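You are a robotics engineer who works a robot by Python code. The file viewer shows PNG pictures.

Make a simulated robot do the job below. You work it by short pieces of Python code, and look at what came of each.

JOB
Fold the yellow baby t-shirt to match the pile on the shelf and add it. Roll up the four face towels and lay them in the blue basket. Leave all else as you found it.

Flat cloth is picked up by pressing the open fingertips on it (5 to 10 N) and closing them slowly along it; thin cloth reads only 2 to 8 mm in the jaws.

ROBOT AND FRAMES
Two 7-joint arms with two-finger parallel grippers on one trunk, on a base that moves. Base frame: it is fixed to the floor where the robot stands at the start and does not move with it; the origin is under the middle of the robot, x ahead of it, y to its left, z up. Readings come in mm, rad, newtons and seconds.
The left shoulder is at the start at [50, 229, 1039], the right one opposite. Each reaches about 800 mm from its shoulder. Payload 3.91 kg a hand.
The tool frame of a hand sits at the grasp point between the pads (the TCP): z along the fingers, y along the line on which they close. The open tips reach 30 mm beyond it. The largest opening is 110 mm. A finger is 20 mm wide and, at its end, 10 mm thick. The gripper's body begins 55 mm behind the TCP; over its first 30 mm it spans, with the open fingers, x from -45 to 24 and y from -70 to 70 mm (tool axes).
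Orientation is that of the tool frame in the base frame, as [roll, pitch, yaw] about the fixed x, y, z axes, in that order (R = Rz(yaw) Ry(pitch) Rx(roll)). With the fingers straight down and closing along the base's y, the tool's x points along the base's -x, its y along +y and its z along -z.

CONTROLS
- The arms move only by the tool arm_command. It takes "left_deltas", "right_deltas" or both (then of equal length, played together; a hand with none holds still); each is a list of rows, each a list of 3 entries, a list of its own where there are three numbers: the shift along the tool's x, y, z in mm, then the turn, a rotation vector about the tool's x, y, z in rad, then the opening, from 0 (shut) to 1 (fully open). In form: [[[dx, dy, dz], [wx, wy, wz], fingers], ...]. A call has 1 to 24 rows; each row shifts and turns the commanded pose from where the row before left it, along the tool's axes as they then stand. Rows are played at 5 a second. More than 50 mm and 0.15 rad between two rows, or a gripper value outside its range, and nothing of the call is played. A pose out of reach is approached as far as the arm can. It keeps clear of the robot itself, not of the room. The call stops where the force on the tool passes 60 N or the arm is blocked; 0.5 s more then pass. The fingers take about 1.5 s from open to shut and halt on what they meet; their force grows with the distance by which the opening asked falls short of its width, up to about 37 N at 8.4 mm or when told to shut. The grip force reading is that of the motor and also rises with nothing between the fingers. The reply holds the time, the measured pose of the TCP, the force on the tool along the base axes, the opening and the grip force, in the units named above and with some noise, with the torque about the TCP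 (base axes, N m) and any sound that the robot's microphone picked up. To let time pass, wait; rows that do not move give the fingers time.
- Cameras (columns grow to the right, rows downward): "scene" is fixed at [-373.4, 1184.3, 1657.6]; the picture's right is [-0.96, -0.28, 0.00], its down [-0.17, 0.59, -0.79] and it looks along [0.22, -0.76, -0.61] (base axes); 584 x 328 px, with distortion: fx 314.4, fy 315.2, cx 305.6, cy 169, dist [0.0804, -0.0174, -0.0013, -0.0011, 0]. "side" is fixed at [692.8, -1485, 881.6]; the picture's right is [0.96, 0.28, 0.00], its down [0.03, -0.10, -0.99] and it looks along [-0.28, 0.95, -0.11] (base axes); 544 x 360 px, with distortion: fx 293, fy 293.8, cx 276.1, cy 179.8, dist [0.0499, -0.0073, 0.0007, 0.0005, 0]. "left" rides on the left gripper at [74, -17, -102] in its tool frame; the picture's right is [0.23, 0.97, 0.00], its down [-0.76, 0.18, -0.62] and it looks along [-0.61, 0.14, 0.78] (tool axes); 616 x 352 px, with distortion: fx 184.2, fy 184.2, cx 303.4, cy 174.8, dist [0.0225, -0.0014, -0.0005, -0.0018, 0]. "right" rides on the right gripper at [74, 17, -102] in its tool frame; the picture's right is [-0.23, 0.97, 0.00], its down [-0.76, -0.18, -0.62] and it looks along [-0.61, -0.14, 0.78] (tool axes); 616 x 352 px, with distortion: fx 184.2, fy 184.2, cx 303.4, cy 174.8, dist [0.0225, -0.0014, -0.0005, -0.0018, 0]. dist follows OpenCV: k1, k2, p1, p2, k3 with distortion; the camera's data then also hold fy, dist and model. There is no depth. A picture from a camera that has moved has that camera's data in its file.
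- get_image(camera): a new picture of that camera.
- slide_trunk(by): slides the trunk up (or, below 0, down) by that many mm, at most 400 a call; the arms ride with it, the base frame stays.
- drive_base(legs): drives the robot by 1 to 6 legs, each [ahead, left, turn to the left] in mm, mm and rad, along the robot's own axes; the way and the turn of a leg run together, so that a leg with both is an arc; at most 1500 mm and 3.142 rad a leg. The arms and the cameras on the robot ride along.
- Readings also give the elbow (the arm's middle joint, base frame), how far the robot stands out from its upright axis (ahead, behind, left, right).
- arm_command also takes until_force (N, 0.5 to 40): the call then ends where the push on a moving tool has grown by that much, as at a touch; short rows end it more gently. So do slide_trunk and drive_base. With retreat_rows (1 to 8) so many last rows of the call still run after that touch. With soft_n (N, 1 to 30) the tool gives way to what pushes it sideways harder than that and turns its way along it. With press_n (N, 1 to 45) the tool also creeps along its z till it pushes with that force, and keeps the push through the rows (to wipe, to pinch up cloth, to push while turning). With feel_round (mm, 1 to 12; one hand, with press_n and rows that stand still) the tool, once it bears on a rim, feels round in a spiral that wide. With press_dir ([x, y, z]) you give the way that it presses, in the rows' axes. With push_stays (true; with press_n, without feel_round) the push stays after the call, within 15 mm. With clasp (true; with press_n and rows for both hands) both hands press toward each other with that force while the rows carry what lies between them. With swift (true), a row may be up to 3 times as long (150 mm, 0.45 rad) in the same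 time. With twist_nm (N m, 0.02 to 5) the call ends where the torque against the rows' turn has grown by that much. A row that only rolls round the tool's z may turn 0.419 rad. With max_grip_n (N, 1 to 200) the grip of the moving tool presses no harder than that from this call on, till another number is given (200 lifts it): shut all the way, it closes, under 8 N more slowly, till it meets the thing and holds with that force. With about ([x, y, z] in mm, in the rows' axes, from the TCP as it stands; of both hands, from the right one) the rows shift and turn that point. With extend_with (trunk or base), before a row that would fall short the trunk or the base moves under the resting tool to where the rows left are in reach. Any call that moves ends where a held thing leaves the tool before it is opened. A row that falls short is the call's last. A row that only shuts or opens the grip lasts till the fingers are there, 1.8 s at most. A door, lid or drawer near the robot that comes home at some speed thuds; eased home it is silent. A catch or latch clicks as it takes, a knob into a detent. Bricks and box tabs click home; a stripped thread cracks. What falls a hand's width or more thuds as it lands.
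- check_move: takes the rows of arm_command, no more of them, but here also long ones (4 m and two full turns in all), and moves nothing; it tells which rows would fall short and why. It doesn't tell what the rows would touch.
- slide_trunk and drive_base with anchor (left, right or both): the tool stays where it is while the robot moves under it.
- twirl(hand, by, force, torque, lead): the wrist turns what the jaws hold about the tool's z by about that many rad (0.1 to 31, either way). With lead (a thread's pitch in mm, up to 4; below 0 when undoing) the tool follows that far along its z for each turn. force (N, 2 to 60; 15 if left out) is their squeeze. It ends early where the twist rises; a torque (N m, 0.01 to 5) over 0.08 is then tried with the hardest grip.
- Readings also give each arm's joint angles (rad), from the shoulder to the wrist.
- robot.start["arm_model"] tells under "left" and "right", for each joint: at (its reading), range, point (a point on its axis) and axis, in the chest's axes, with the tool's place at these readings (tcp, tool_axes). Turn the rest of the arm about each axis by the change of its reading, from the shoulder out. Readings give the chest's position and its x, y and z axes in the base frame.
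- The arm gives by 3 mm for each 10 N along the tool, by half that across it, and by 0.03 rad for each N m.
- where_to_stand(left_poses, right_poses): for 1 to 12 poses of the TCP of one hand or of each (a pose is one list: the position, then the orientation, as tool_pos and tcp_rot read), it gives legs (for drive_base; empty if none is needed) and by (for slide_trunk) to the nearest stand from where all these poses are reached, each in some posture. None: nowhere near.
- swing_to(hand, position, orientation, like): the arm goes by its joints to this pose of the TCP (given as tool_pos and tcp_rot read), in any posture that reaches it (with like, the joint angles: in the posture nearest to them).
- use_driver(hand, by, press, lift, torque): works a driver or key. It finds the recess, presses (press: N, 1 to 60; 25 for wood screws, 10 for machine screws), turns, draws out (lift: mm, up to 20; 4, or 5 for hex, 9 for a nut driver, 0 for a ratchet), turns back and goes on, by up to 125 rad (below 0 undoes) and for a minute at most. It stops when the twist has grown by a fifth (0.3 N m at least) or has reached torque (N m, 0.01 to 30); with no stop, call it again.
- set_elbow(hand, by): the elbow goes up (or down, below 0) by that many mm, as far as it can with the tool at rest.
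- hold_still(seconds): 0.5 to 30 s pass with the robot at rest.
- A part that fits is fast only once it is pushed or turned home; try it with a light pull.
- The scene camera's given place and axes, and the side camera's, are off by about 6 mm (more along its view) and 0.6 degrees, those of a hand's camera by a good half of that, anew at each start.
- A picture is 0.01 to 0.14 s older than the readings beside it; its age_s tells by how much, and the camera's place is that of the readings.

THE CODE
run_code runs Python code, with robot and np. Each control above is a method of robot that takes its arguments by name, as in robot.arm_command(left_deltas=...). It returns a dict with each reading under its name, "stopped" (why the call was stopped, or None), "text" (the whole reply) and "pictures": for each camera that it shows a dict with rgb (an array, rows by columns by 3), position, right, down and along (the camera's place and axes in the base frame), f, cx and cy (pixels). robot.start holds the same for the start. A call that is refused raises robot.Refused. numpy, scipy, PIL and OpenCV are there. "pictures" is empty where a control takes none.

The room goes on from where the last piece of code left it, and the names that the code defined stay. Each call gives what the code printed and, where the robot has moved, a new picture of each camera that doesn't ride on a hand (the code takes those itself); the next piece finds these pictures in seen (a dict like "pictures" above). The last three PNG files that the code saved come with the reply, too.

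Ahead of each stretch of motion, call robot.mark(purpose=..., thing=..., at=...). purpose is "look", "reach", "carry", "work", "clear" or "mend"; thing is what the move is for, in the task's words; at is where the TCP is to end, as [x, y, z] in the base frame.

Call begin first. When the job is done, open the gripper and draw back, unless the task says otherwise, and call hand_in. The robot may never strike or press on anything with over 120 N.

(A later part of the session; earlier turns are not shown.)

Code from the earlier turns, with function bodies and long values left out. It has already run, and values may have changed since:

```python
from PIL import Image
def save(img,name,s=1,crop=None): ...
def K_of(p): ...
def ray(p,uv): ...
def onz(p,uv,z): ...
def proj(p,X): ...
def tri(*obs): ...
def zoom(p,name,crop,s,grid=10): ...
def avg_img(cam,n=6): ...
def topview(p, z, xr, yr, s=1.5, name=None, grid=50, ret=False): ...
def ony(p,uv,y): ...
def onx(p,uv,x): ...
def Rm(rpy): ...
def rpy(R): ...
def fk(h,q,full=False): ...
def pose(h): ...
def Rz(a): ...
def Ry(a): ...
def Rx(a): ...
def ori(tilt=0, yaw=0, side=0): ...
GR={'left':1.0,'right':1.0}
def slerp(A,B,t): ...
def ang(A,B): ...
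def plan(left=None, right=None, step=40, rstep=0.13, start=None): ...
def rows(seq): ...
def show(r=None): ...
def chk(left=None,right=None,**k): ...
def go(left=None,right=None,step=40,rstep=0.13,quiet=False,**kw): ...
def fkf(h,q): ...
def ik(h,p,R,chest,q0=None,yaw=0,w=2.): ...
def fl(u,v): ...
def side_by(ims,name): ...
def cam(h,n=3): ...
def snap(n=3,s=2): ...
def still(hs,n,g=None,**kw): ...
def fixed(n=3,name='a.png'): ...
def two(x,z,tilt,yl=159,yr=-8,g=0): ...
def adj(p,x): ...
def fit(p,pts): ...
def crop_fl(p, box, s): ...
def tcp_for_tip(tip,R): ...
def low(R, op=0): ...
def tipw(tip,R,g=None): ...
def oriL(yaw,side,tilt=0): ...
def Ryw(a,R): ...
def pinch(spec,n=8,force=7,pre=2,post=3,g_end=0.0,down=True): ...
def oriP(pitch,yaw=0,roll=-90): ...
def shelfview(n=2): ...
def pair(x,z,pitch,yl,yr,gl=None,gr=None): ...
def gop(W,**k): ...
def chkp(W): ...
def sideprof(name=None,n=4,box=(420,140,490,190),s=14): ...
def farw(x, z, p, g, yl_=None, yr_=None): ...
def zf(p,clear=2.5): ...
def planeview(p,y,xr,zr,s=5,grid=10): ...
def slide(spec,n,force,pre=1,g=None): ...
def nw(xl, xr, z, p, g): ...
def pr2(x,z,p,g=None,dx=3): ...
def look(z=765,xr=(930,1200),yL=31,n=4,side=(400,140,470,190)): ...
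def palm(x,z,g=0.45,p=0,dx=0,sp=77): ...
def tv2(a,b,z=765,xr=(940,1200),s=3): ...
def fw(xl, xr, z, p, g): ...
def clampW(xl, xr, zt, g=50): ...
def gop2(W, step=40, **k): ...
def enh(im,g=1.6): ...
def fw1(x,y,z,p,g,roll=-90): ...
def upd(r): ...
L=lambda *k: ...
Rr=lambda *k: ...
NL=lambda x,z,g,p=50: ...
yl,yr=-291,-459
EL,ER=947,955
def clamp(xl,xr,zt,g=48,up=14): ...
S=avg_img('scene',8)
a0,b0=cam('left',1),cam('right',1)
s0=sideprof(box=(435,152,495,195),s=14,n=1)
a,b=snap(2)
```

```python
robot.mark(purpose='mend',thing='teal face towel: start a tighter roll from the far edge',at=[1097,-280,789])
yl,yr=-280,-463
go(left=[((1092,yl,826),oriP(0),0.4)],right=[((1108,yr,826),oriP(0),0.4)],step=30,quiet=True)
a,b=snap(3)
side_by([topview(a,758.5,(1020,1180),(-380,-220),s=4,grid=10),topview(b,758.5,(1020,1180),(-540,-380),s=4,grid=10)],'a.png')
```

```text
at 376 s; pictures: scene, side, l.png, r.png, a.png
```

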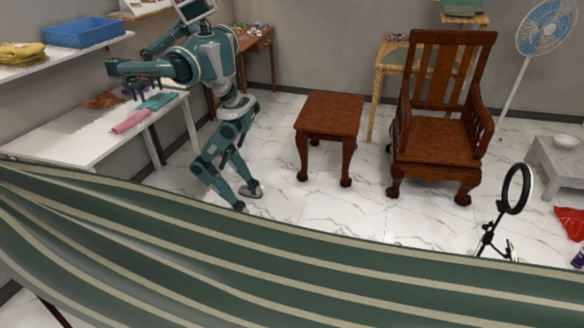

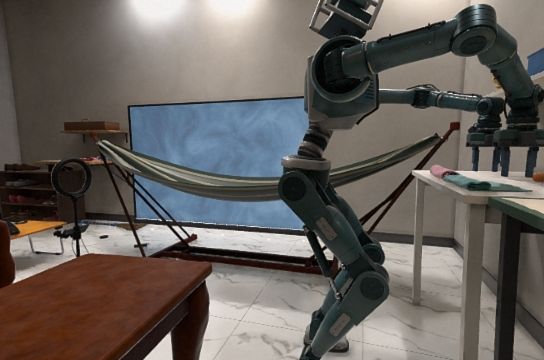

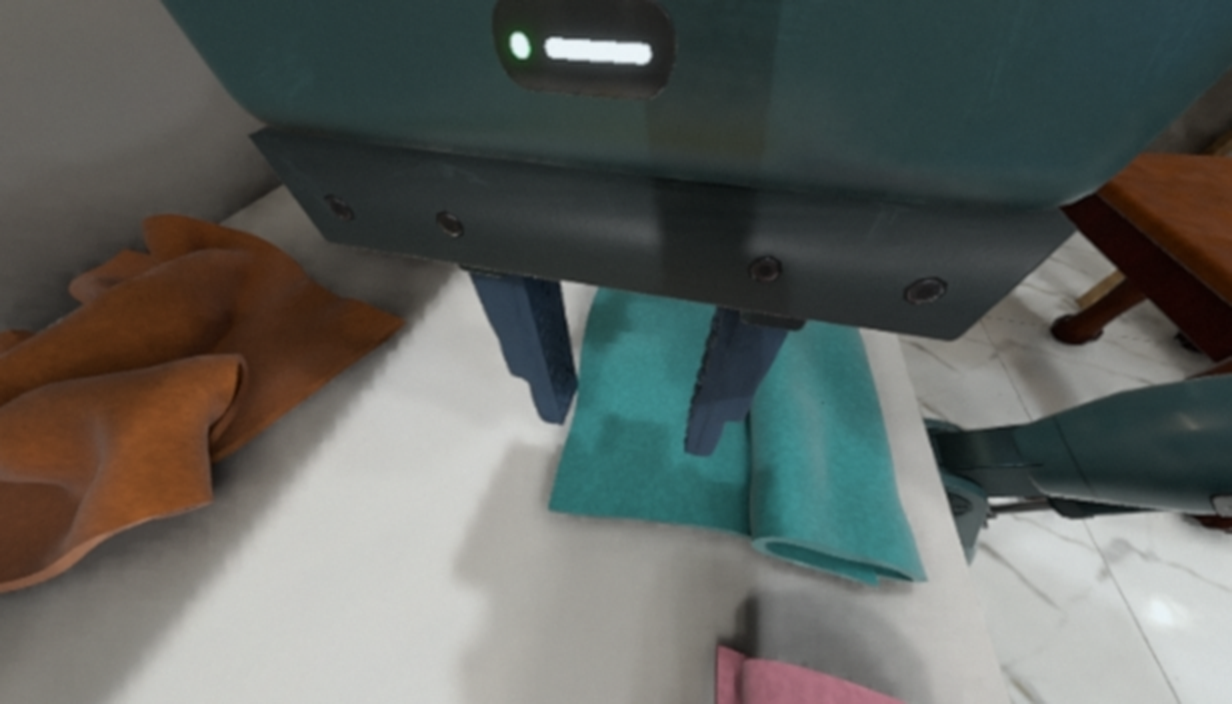

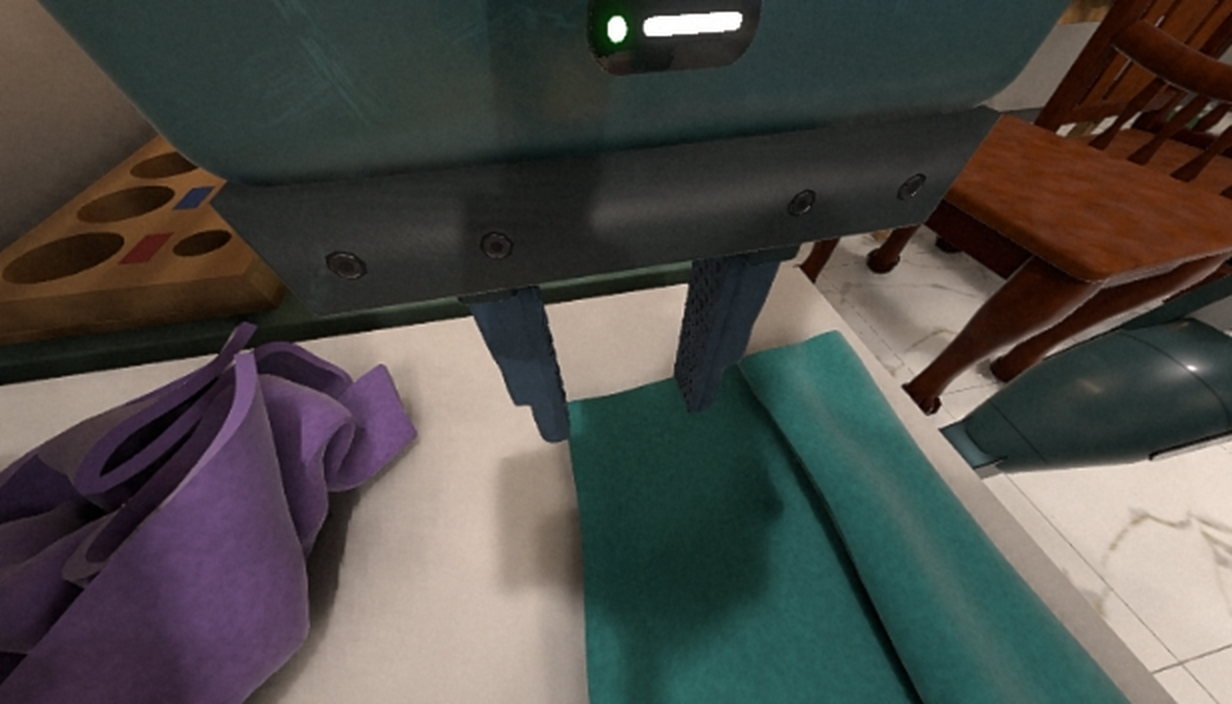

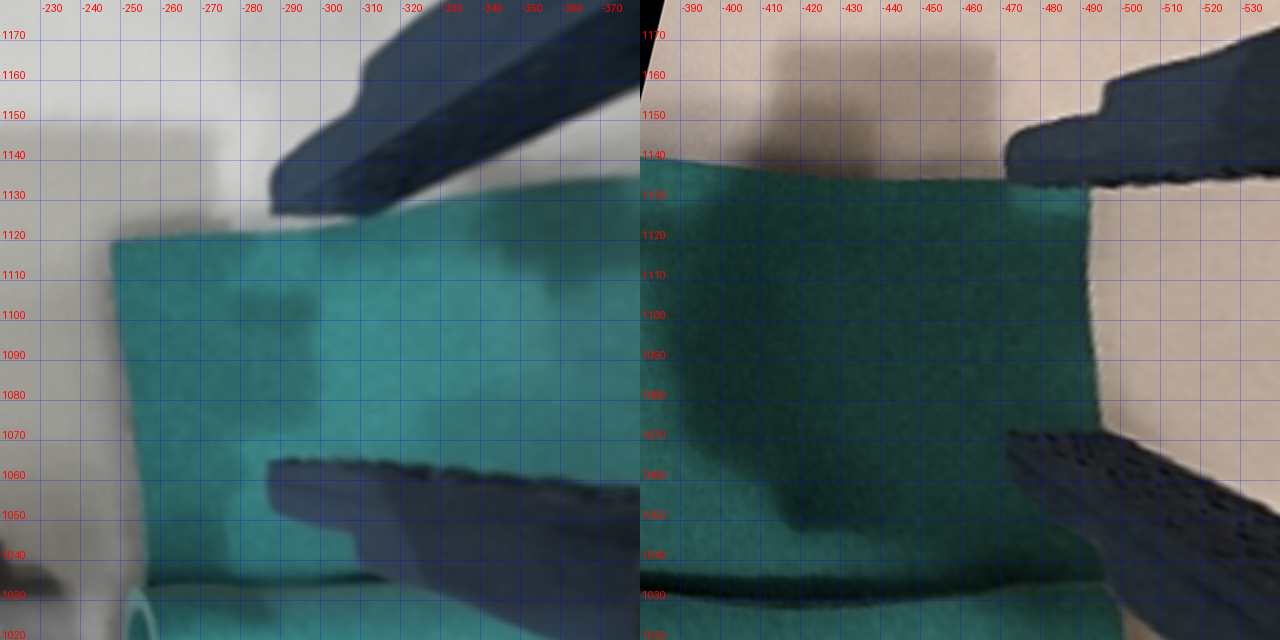

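```python
go(left=[((1094.5,yl,789.5),oriP(0),0.42)],right=[((1107.5,yr,789.5),oriP(0),0.42)],step=14,quiet=True)
pinch({'left':0,'right':0},n=5,force=7,pre=2,post=2)
a,b=snap(2)
side_by([enh(crop_fl(a,(500,340,760,600),6)),enh(crop_fl(b,(500,300,760,560),6))],'a.png')
```

```text
l [1094.8 -280.5  787.9] z [0.01, 0.0, -1.0] F [0.5, 0.1, 7.0] open 4.4 gf 26.4 elb [925.1, -50.9, 1073.0] q [1.47, 0.27, -1.86, 1.26, 1.57, -1.24, -0.56]
r [1107.9 -462.7  787.8] z [0.01, 0.0, -1.0] F [-2.0, -0.7, 7.1] open 4.4 gf 29.1 elb [923.0, -653.0, 1118.9] q [1.64, 0.31, -2.16, 1.27, -1.32, 1.06, -0.7]
t 380.2 stopped None base [574.2, -343.4, 0.002] chest [572.5, -345.4, 1108.3]
at 380 s; pictures: scene, side, l.png, r.png, a.png
```

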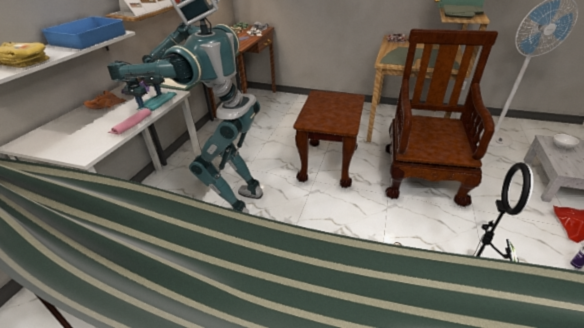

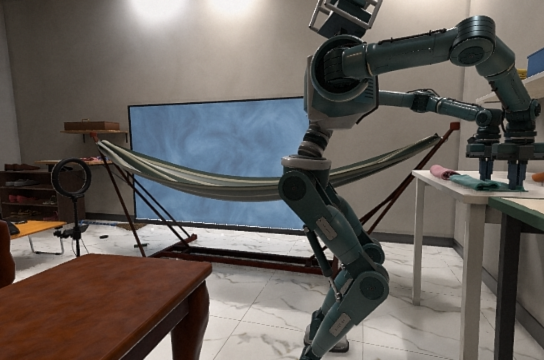

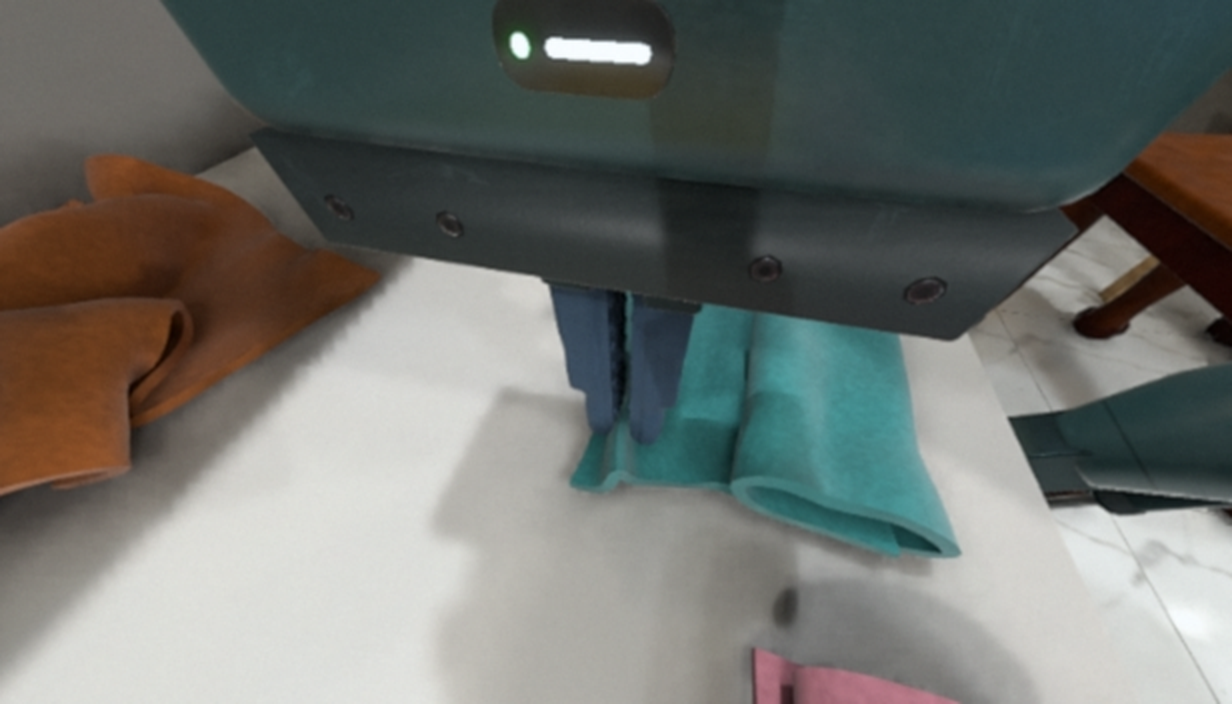

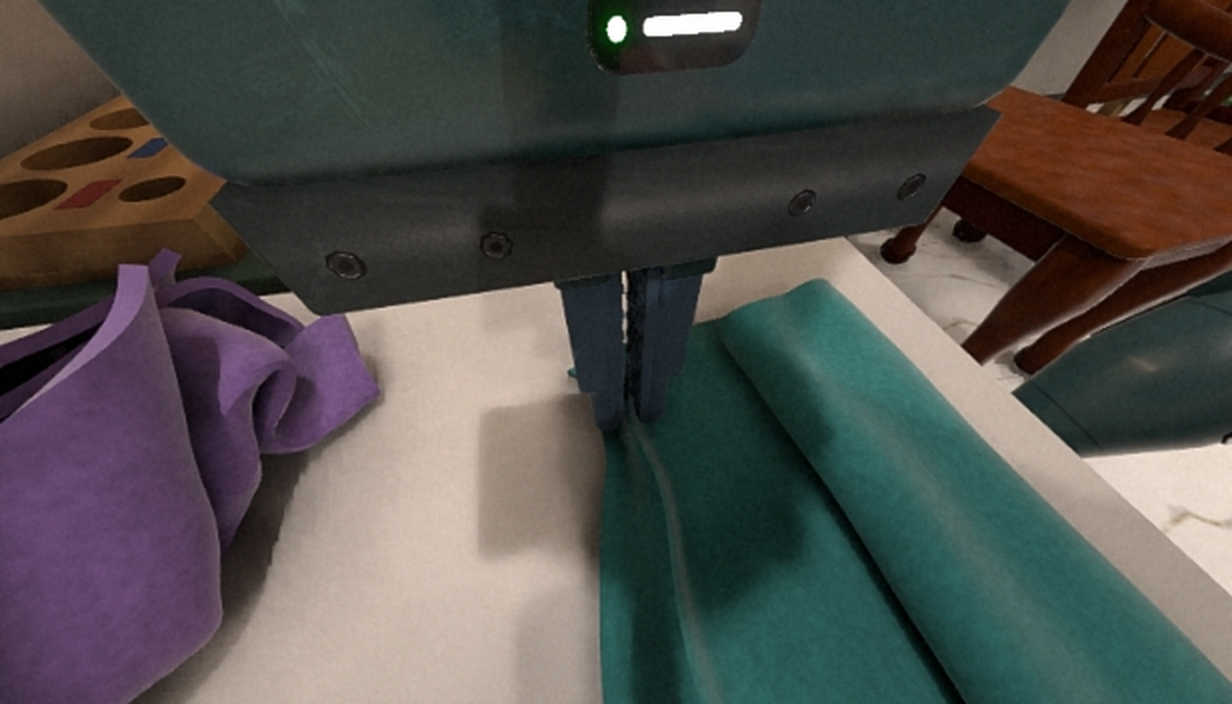

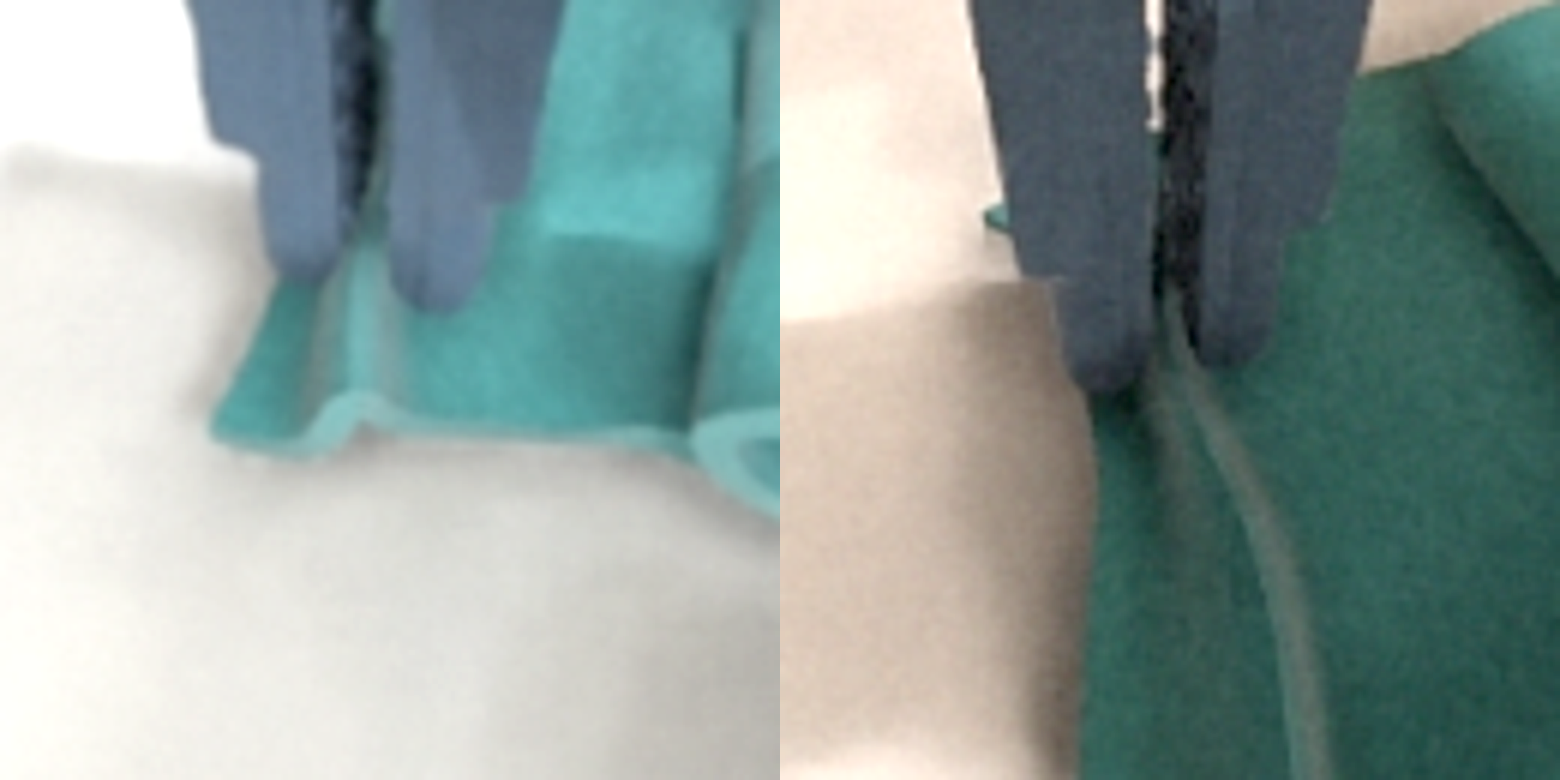

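```python
def pd_(x,z,p,dx,g=None): return pr2(x,z,p,g,dx=dx)
W=[pr2(1085,850,14,dx=10),pr2(1090,940,34,dx=6),pr2(1130,1002,48,dx=4),pr2(1180,1000,53,dx=4)]
gop(W,step=[25,30,25,16],rstep=0.145)
a,b=snap(1)
D=avg_img('side',1);S=avg_img('scene',1)
side_by([enh(Image.fromarray(S['rgb']).crop((90,20,220,130)).resize((910,770),Image.BICUBIC)),enh(Image.fromarray(D['rgb']).crop((430,80,544,200)).resize((730,770),Image.BICUBIC))],'a.png')
```

```text
left rows 14 err [ 0.5  1.  -4.1] ang 0.005
right rows 14 err [ 0.2  0.7 -4.2] ang 0.007
l [1156.5 -279.  1014. ] z [0.8, -0.0, -0.6] F [-0.2, -0.1, 0.8] open 4.2 gf 25.2 elb [901.9, -2.1, 1185.0] q [1.86, 0.44, -1.86, 1.78, 0.85, -1.21, -0.01]
r [1160.2 -462.3 1013.9] z [0.8, -0.01, -0.6] F [-0.2, 0.1, 0.1] open 4.2 gf 28.6 elb [872.0, -705.0, 1239.2] q [2.1, 0.48, -2.16, 1.83, -2.22, 0.99, 0.09]
t 383.5 stopped None base [574.2, -343.4, 0.002] chest [573.3, -345.5, 1107.1]
at 387 s; pictures: scene, side, l.png, r.png, a.png
```

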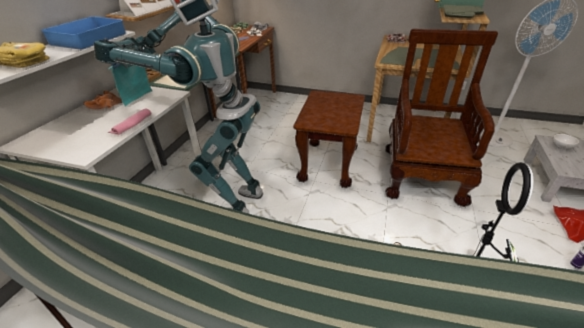

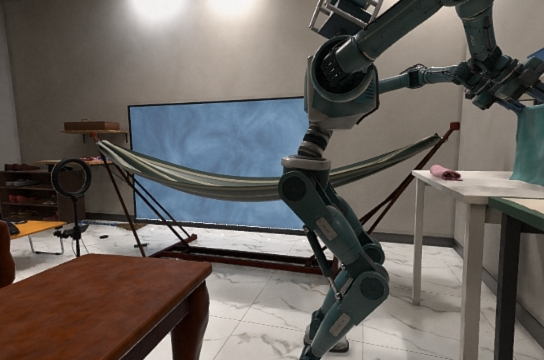

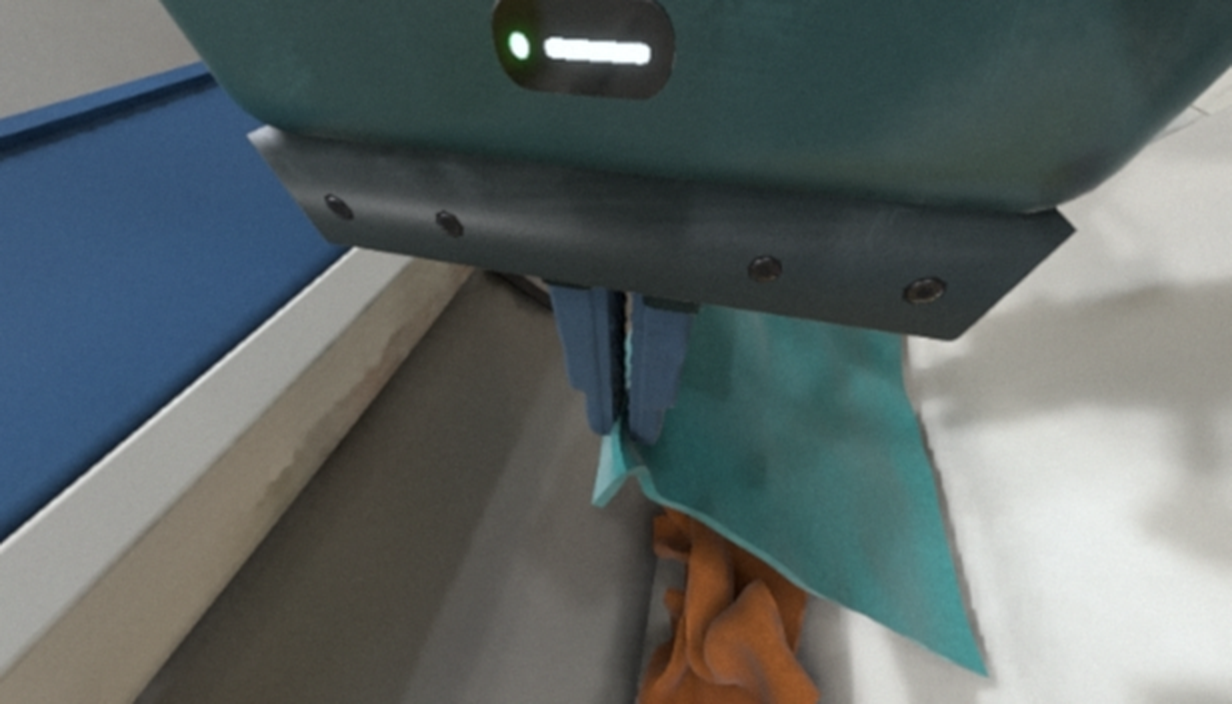

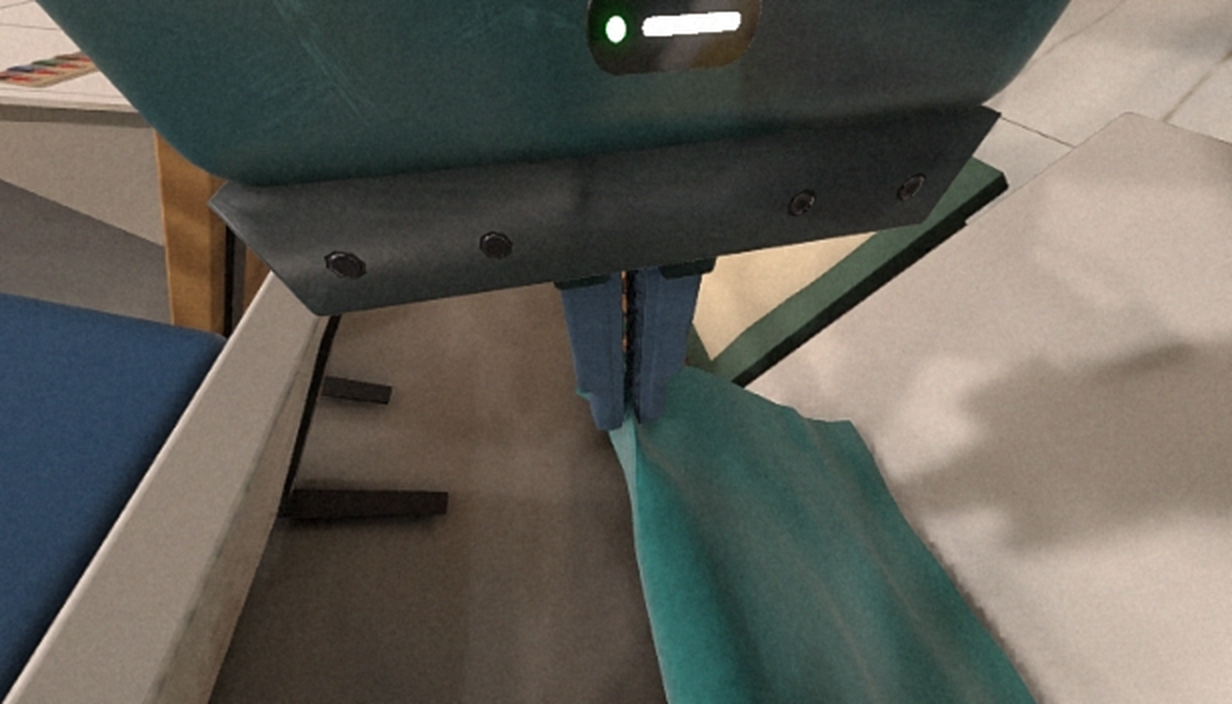

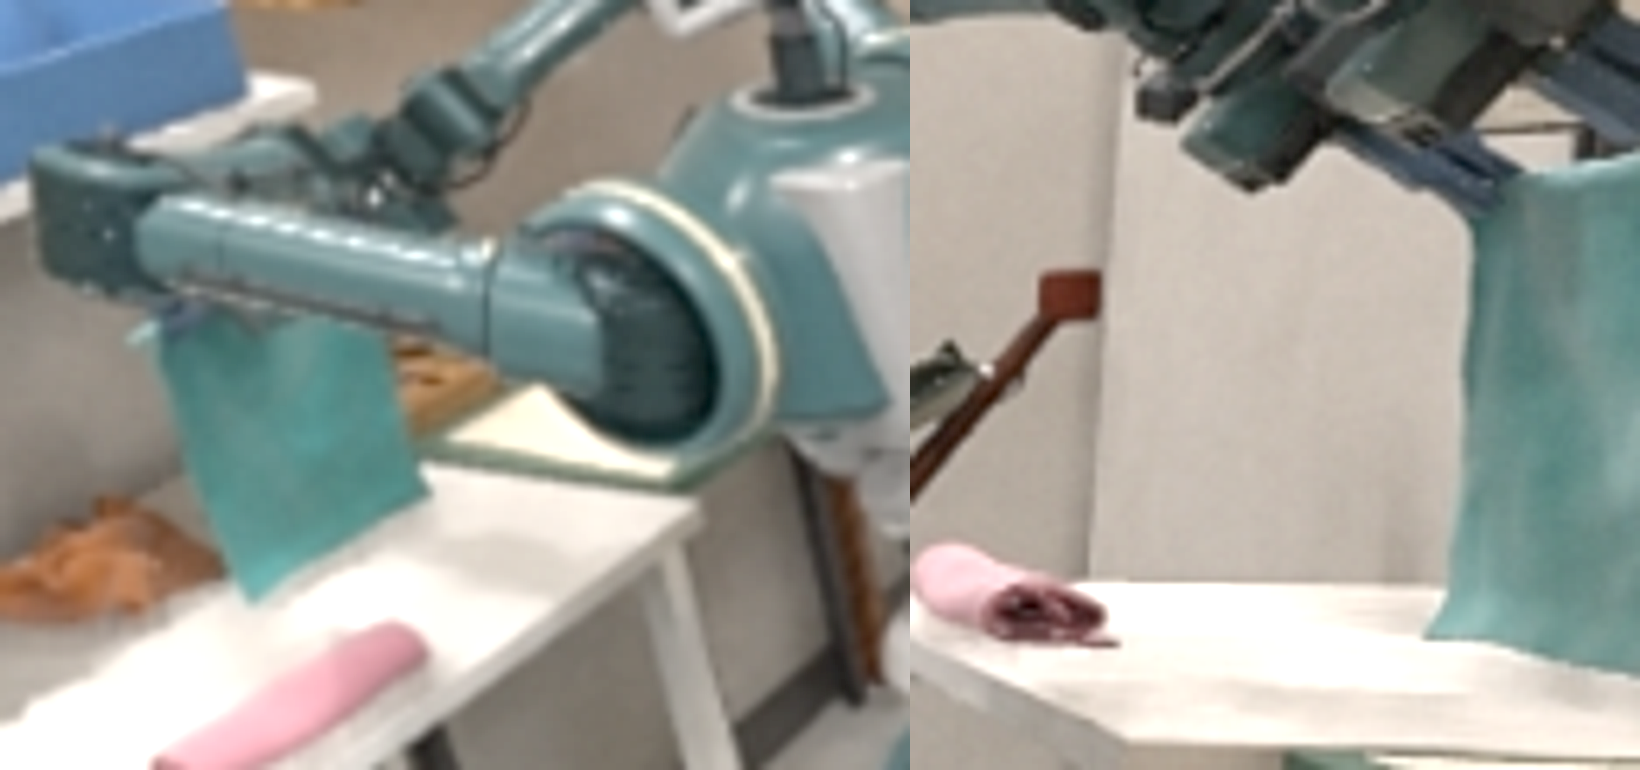

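```python
import inspect
print(pose('left'),pose('right'),GR if not callable(GR) else None)
```

```text
(array([1156.5, -279. , 1014. ]), array([[ 0. ,  0.6,  0.8],
       [ 1. ,  0. , -0. ],
       [-0. ,  0.8, -0.6]])) (array([1160.2, -462.3, 1013.9]), array([[ 0. ,  0.6,  0.8],
       [ 1. ,  0. , -0. ],
       [-0. ,  0.8, -0.6]])) {'left': 0.0, 'right': 0.0}
at 387 s; pictures: none, as the robot has not moved
```

```python
print(yl,yr,EL,ER)
show()
S,D=fixed(3,'a.png')
a,b=snap(3)
```

```text
-280 -463 947 955
l [1156.5 -279.  1014. ] z [0.8, -0.0, -0.6] F [-0.2, -0.1, 0.8] open 4.2 gf 25.2 elb [901.9, -2.1, 1185.0] q [1.86, 0.44, -1.86, 1.78, 0.85, -1.21, -0.01]
r [1160.2 -462.3 1013.9] z [0.8, -0.01, -0.6] F [-0.2, 0.1, 0.1] open 4.2 gf 28.6 elb [872.0, -705.0, 1239.2] q [2.1, 0.48, -2.16, 1.83, -2.22, 0.99, 0.09]
t 383.5 stopped None base [574.2, -343.4, 0.002] chest [573.3, -345.5, 1107.1]
at 389 s; pictures: a.png, l.png, r.png
```

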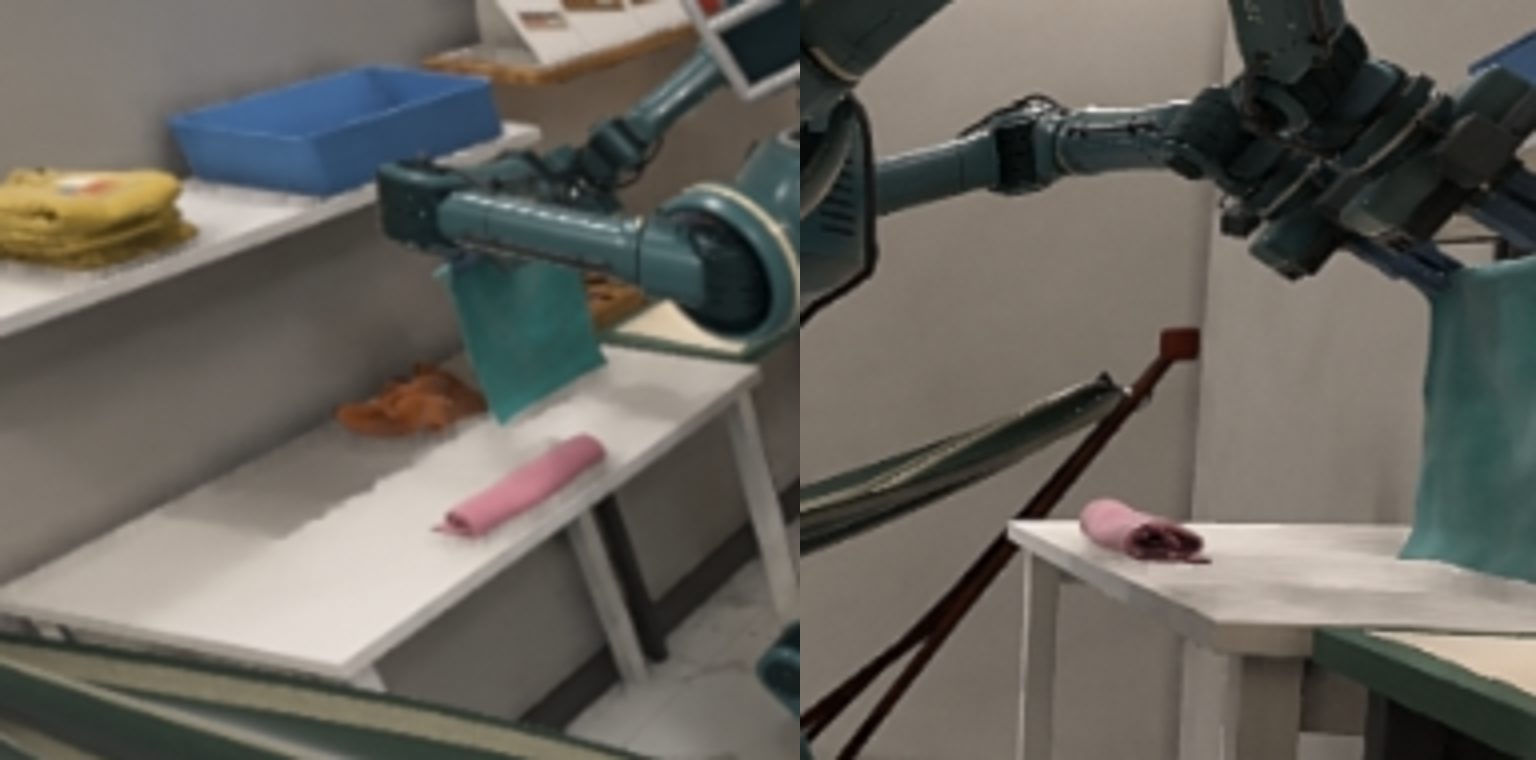

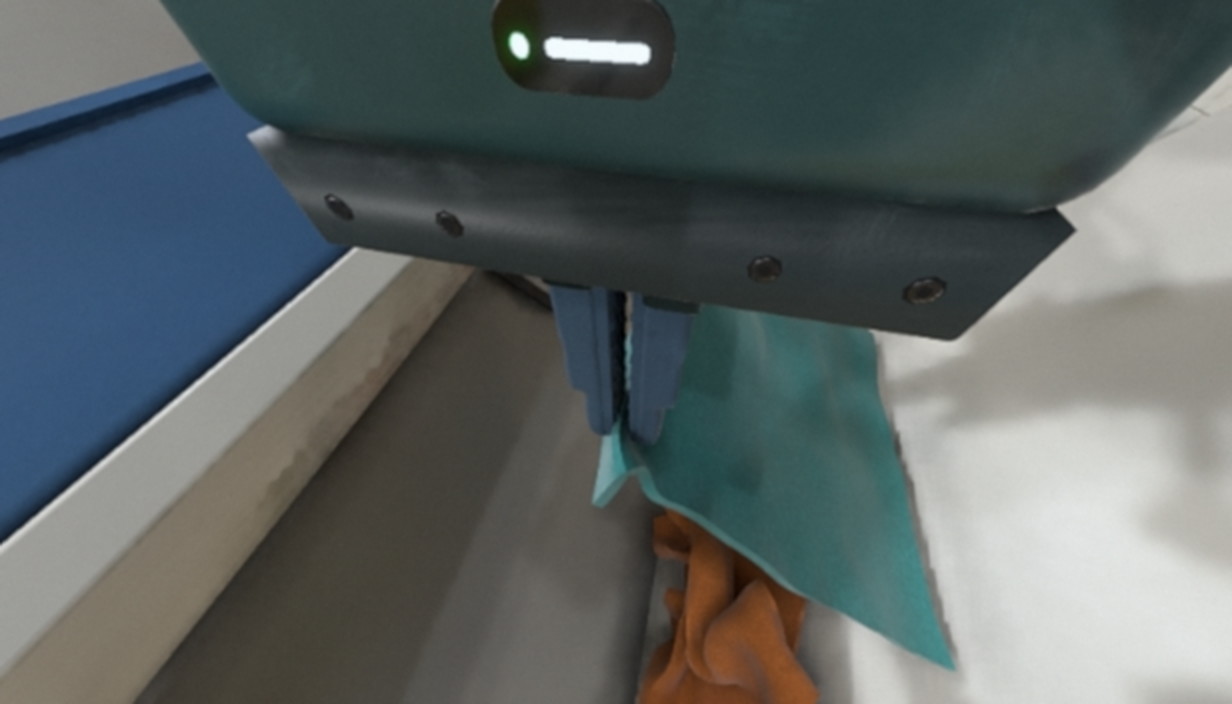

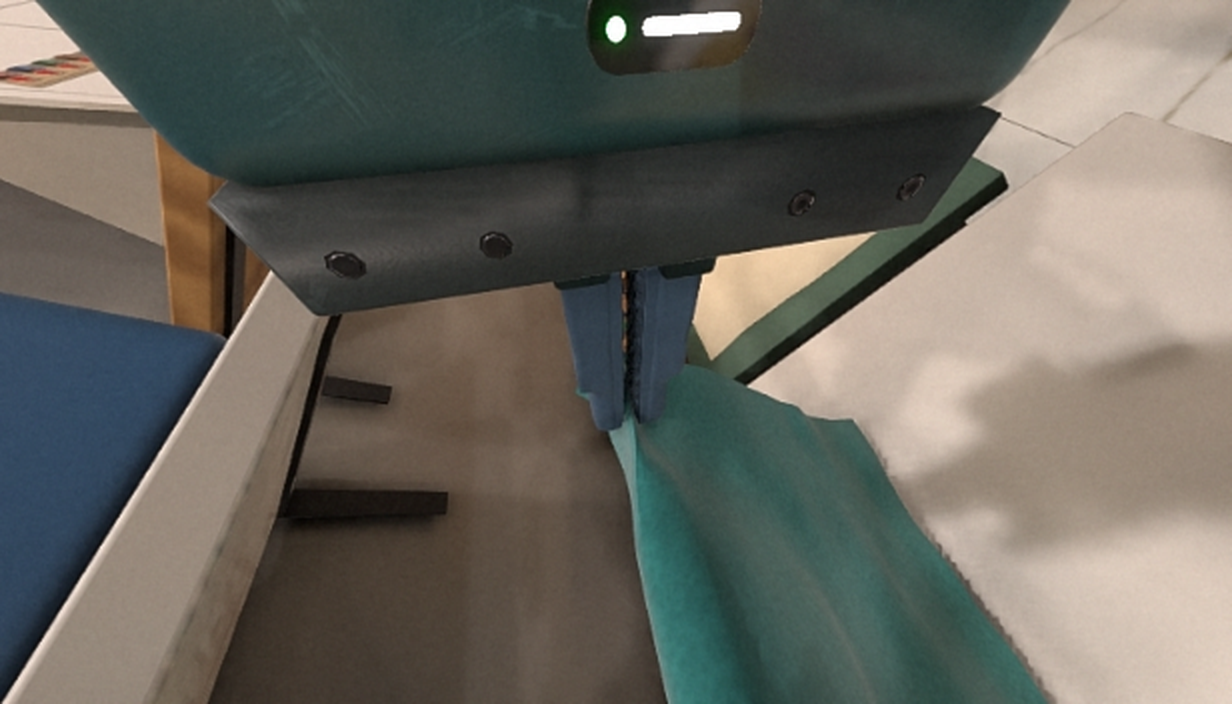

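```python
W=[pr2(1198,1009,54,dx=4),pr2(1181,978,54,dx=4),pr2(1140,932,50,dx=4),pr2(1075,875,42,dx=5),pr2(1010,825,28,dx=6),pr2(962,790,10,dx=7),pr2(972,789,-15,dx=7),pr2(988,782,-35,dx=7),pr2(998,773,-46,dx=7)]
chkp(W)
robot.mark(purpose="work",thing="teal face towel",at=W[-1][0][0].round().tolist())
gop(W,step=[20,20,30,30,30,25,15,15,10])
a,b=snap(3)
sideprof('a.png',4,box=(400,130,544,200),s=8)
```

```text
every row is in reach
left rows 24 err [ 0.6 -0.1  0.2] ang 0.002
right rows 24 err [-0.6 -0.1  0.4] ang 0.006
l [1020.2 -280.1  794. ] z [-0.72, 0.0, -0.69] F [-0.5, -0.7, 0.4] open 4.2 gf 25.0 elb [923.0, -119.0, 1024.0] q [1.31, 0.06, -1.77, 0.7, 2.05, -1.88, -0.9]
r [1026.  -463.1  794.2] z [-0.72, -0.0, -0.7] F [-0.9, -0.4, 0.0] open 4.0 gf 28.3 elb [927.9, -600.9, 1052.8] q [1.43, 0.14, -2.06, 0.78, -0.86, 1.8, -1.02]
t 394.4 stopped None base [574.2, -343.4, 0.002] chest [572.9, -345.7, 1106.3]
at 401 s; pictures: scene, side, l.png, r.png, a.png
```

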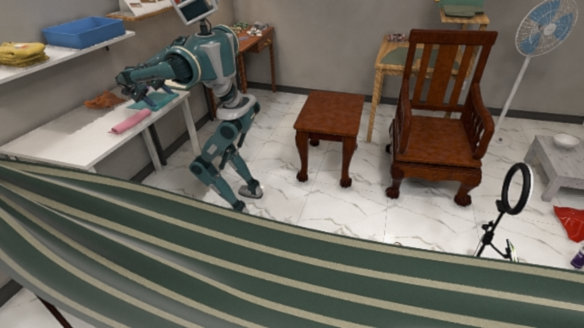

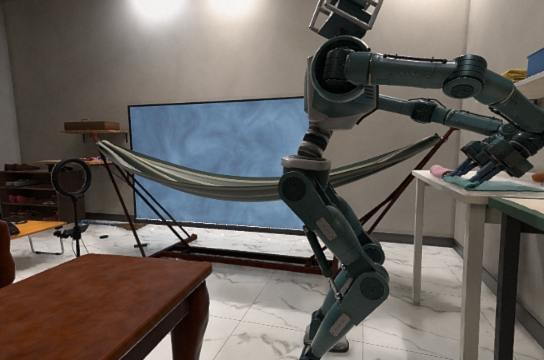

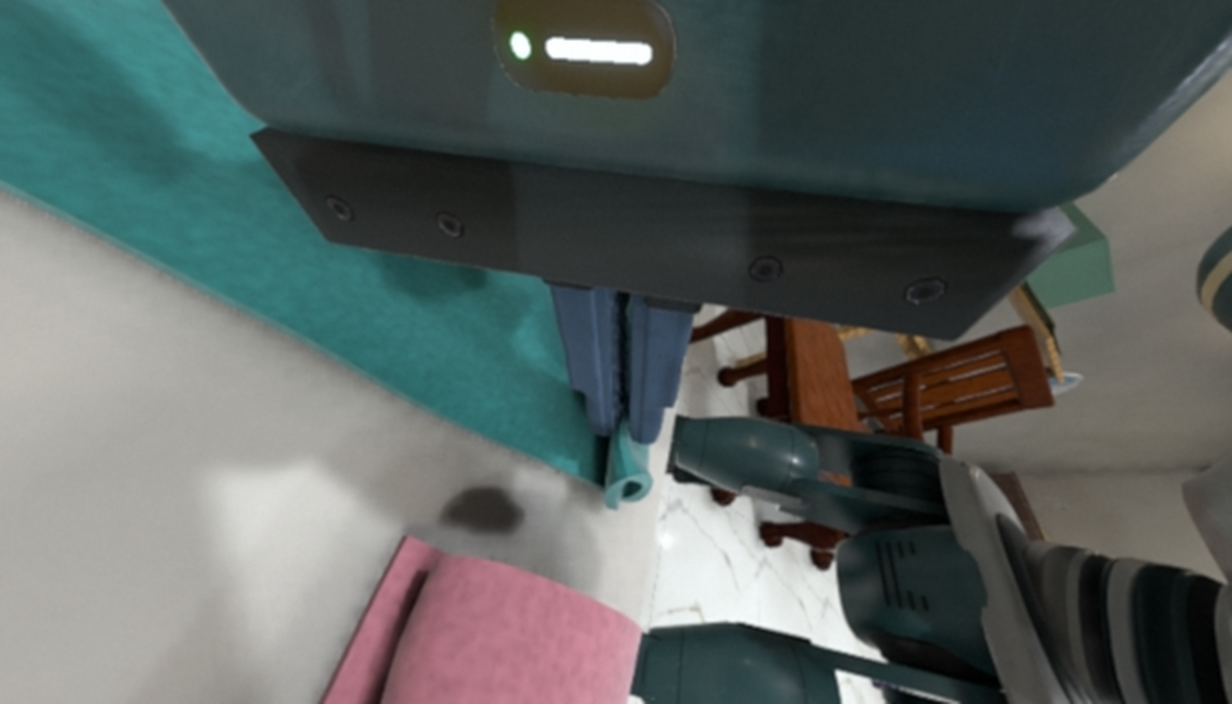

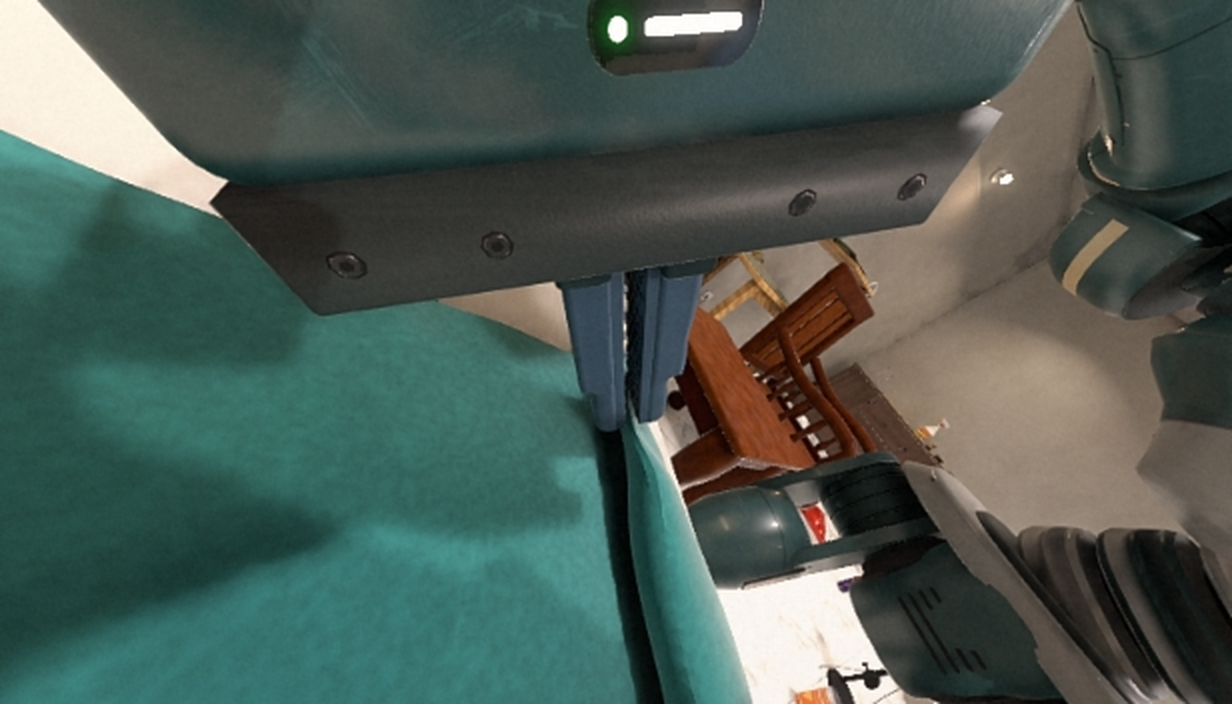

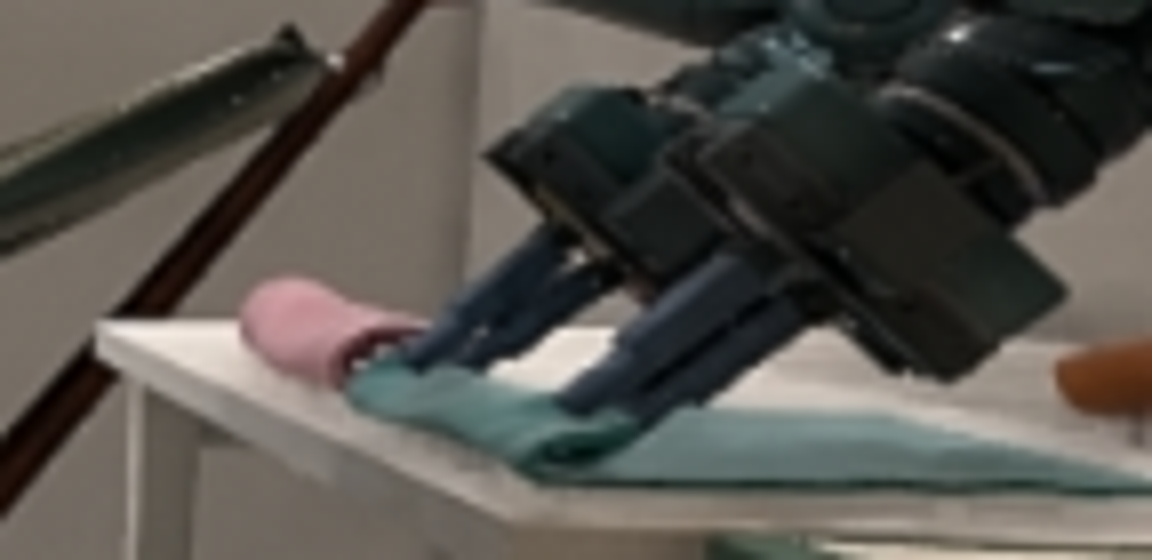

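```python
a=cam('left',6);b=cam('right',6)
side_by([enh(crop_fl(a,(520,360,720,560),8)),planeview(a,-245,(940,1040),(740,820),s=8)],'l.png')
enh(sideprof(None,8,box=(455,172,495,196),s=24)).save('a.png')
```

```text
at 416 s; pictures: l.png, a.png
```

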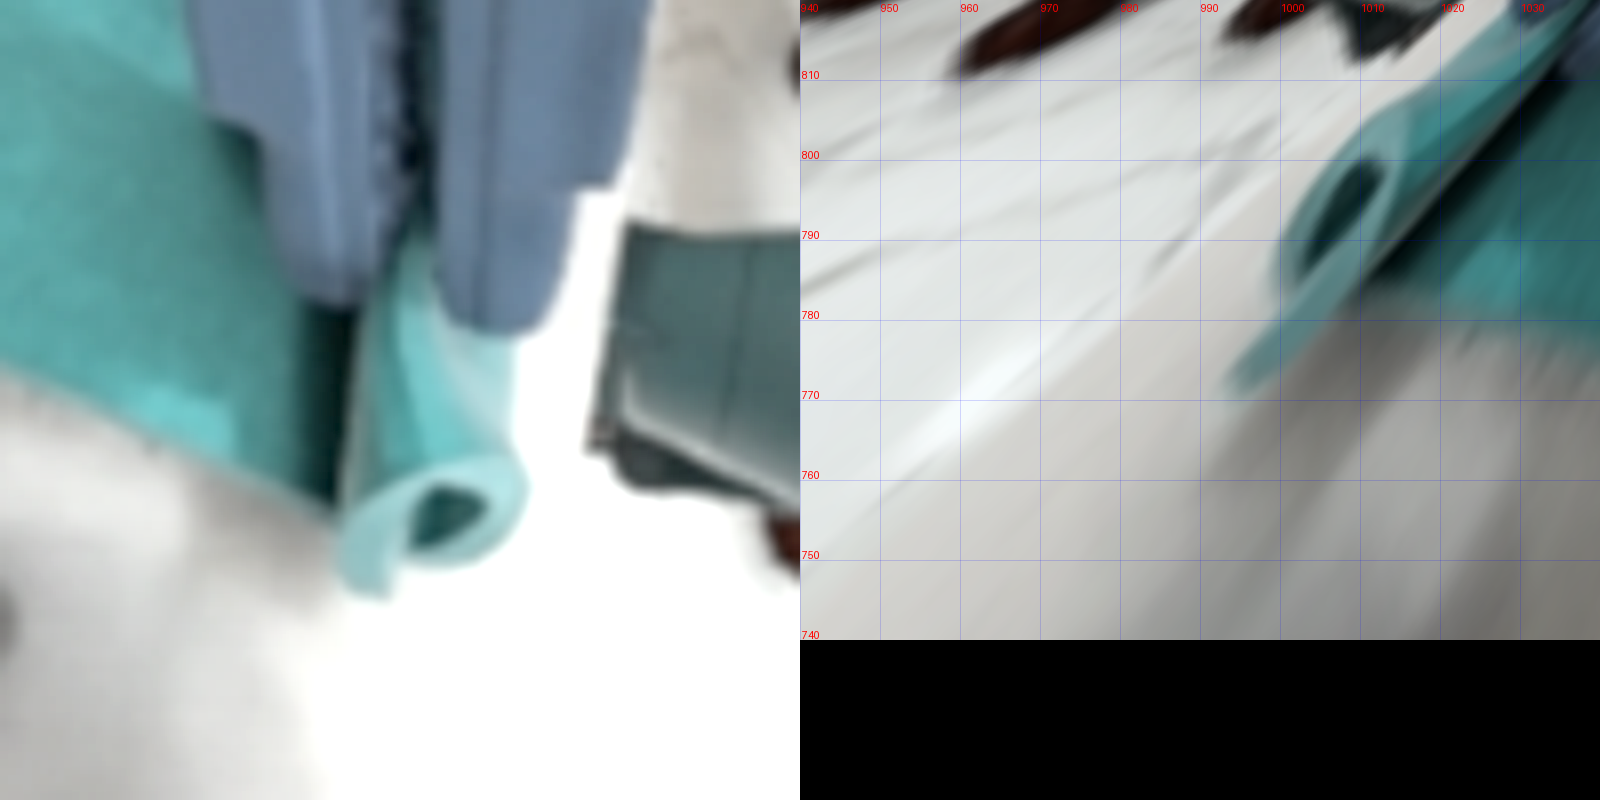

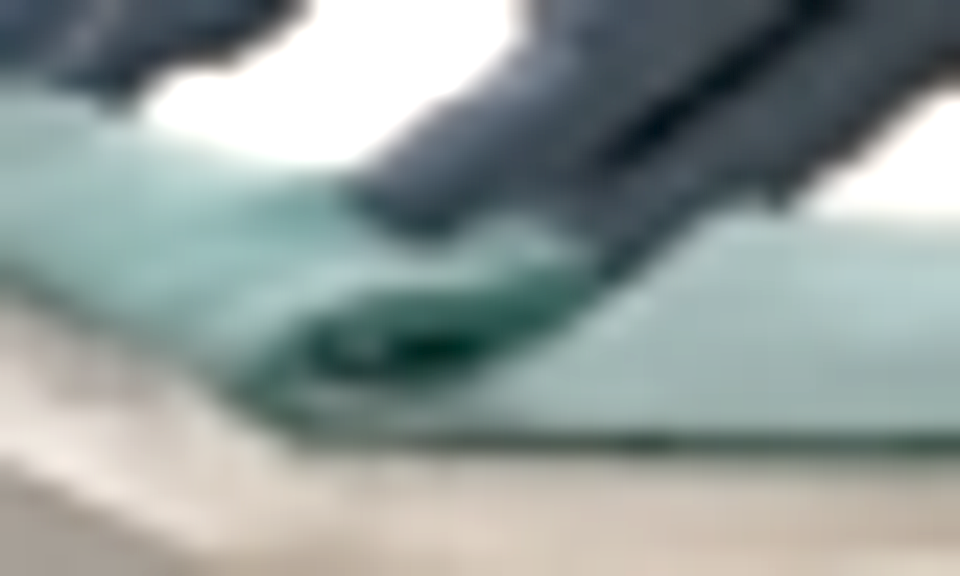

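```python
W=[fw(1008,1014,769,-46,0),fw(1010,1016,769,-43,16),fw(1028,1034,773,-32,18),fw(1032,1038,795,-18,34)]
yl,yr=-288,-457
W+=[fw(1005,1012,800,0,48)]
chkp(W)
robot.mark(purpose="work",thing="teal face towel",at=W[-1][0][0].round().tolist())
gop(W,step=[6,4,9,15,20])
a,b=snap(3)
enh(sideprof(None,6,box=(445,165,505,200),s=18)).save('a.png')
```

```text
every row is in reach
left rows 11 err [-0.3 -0.3 -0.1] ang 0.005
right rows 11 err [ 0.6 -0.2  0.8] ang 0.008
l [ 980.7 -288.3  829.9] z [0.0, 0.0, -1.0] F [0.2, 0.3, 0.3] open 48.2 gf 0.1 elb [914.9, -11.0, 1113.9] q [1.62, 0.41, -1.9, 1.82, 1.53, -1.26, -0.16]
r [ 988.6 -457.2  830.8] z [-0.01, 0.0, -1.0] F [-0.2, 0.4, 0.2] open 47.7 gf 0.1 elb [898.9, -699.1, 1174.9] q [1.85, 0.46, -2.2, 1.87, -1.45, 1.02, -0.28]
t 422.0 stopped None base [574.3, -343.4, 0.002] chest [573.2, -345.4, 1106.9]
at 422 s; pictures: scene, side, l.png, r.png, a.png
```

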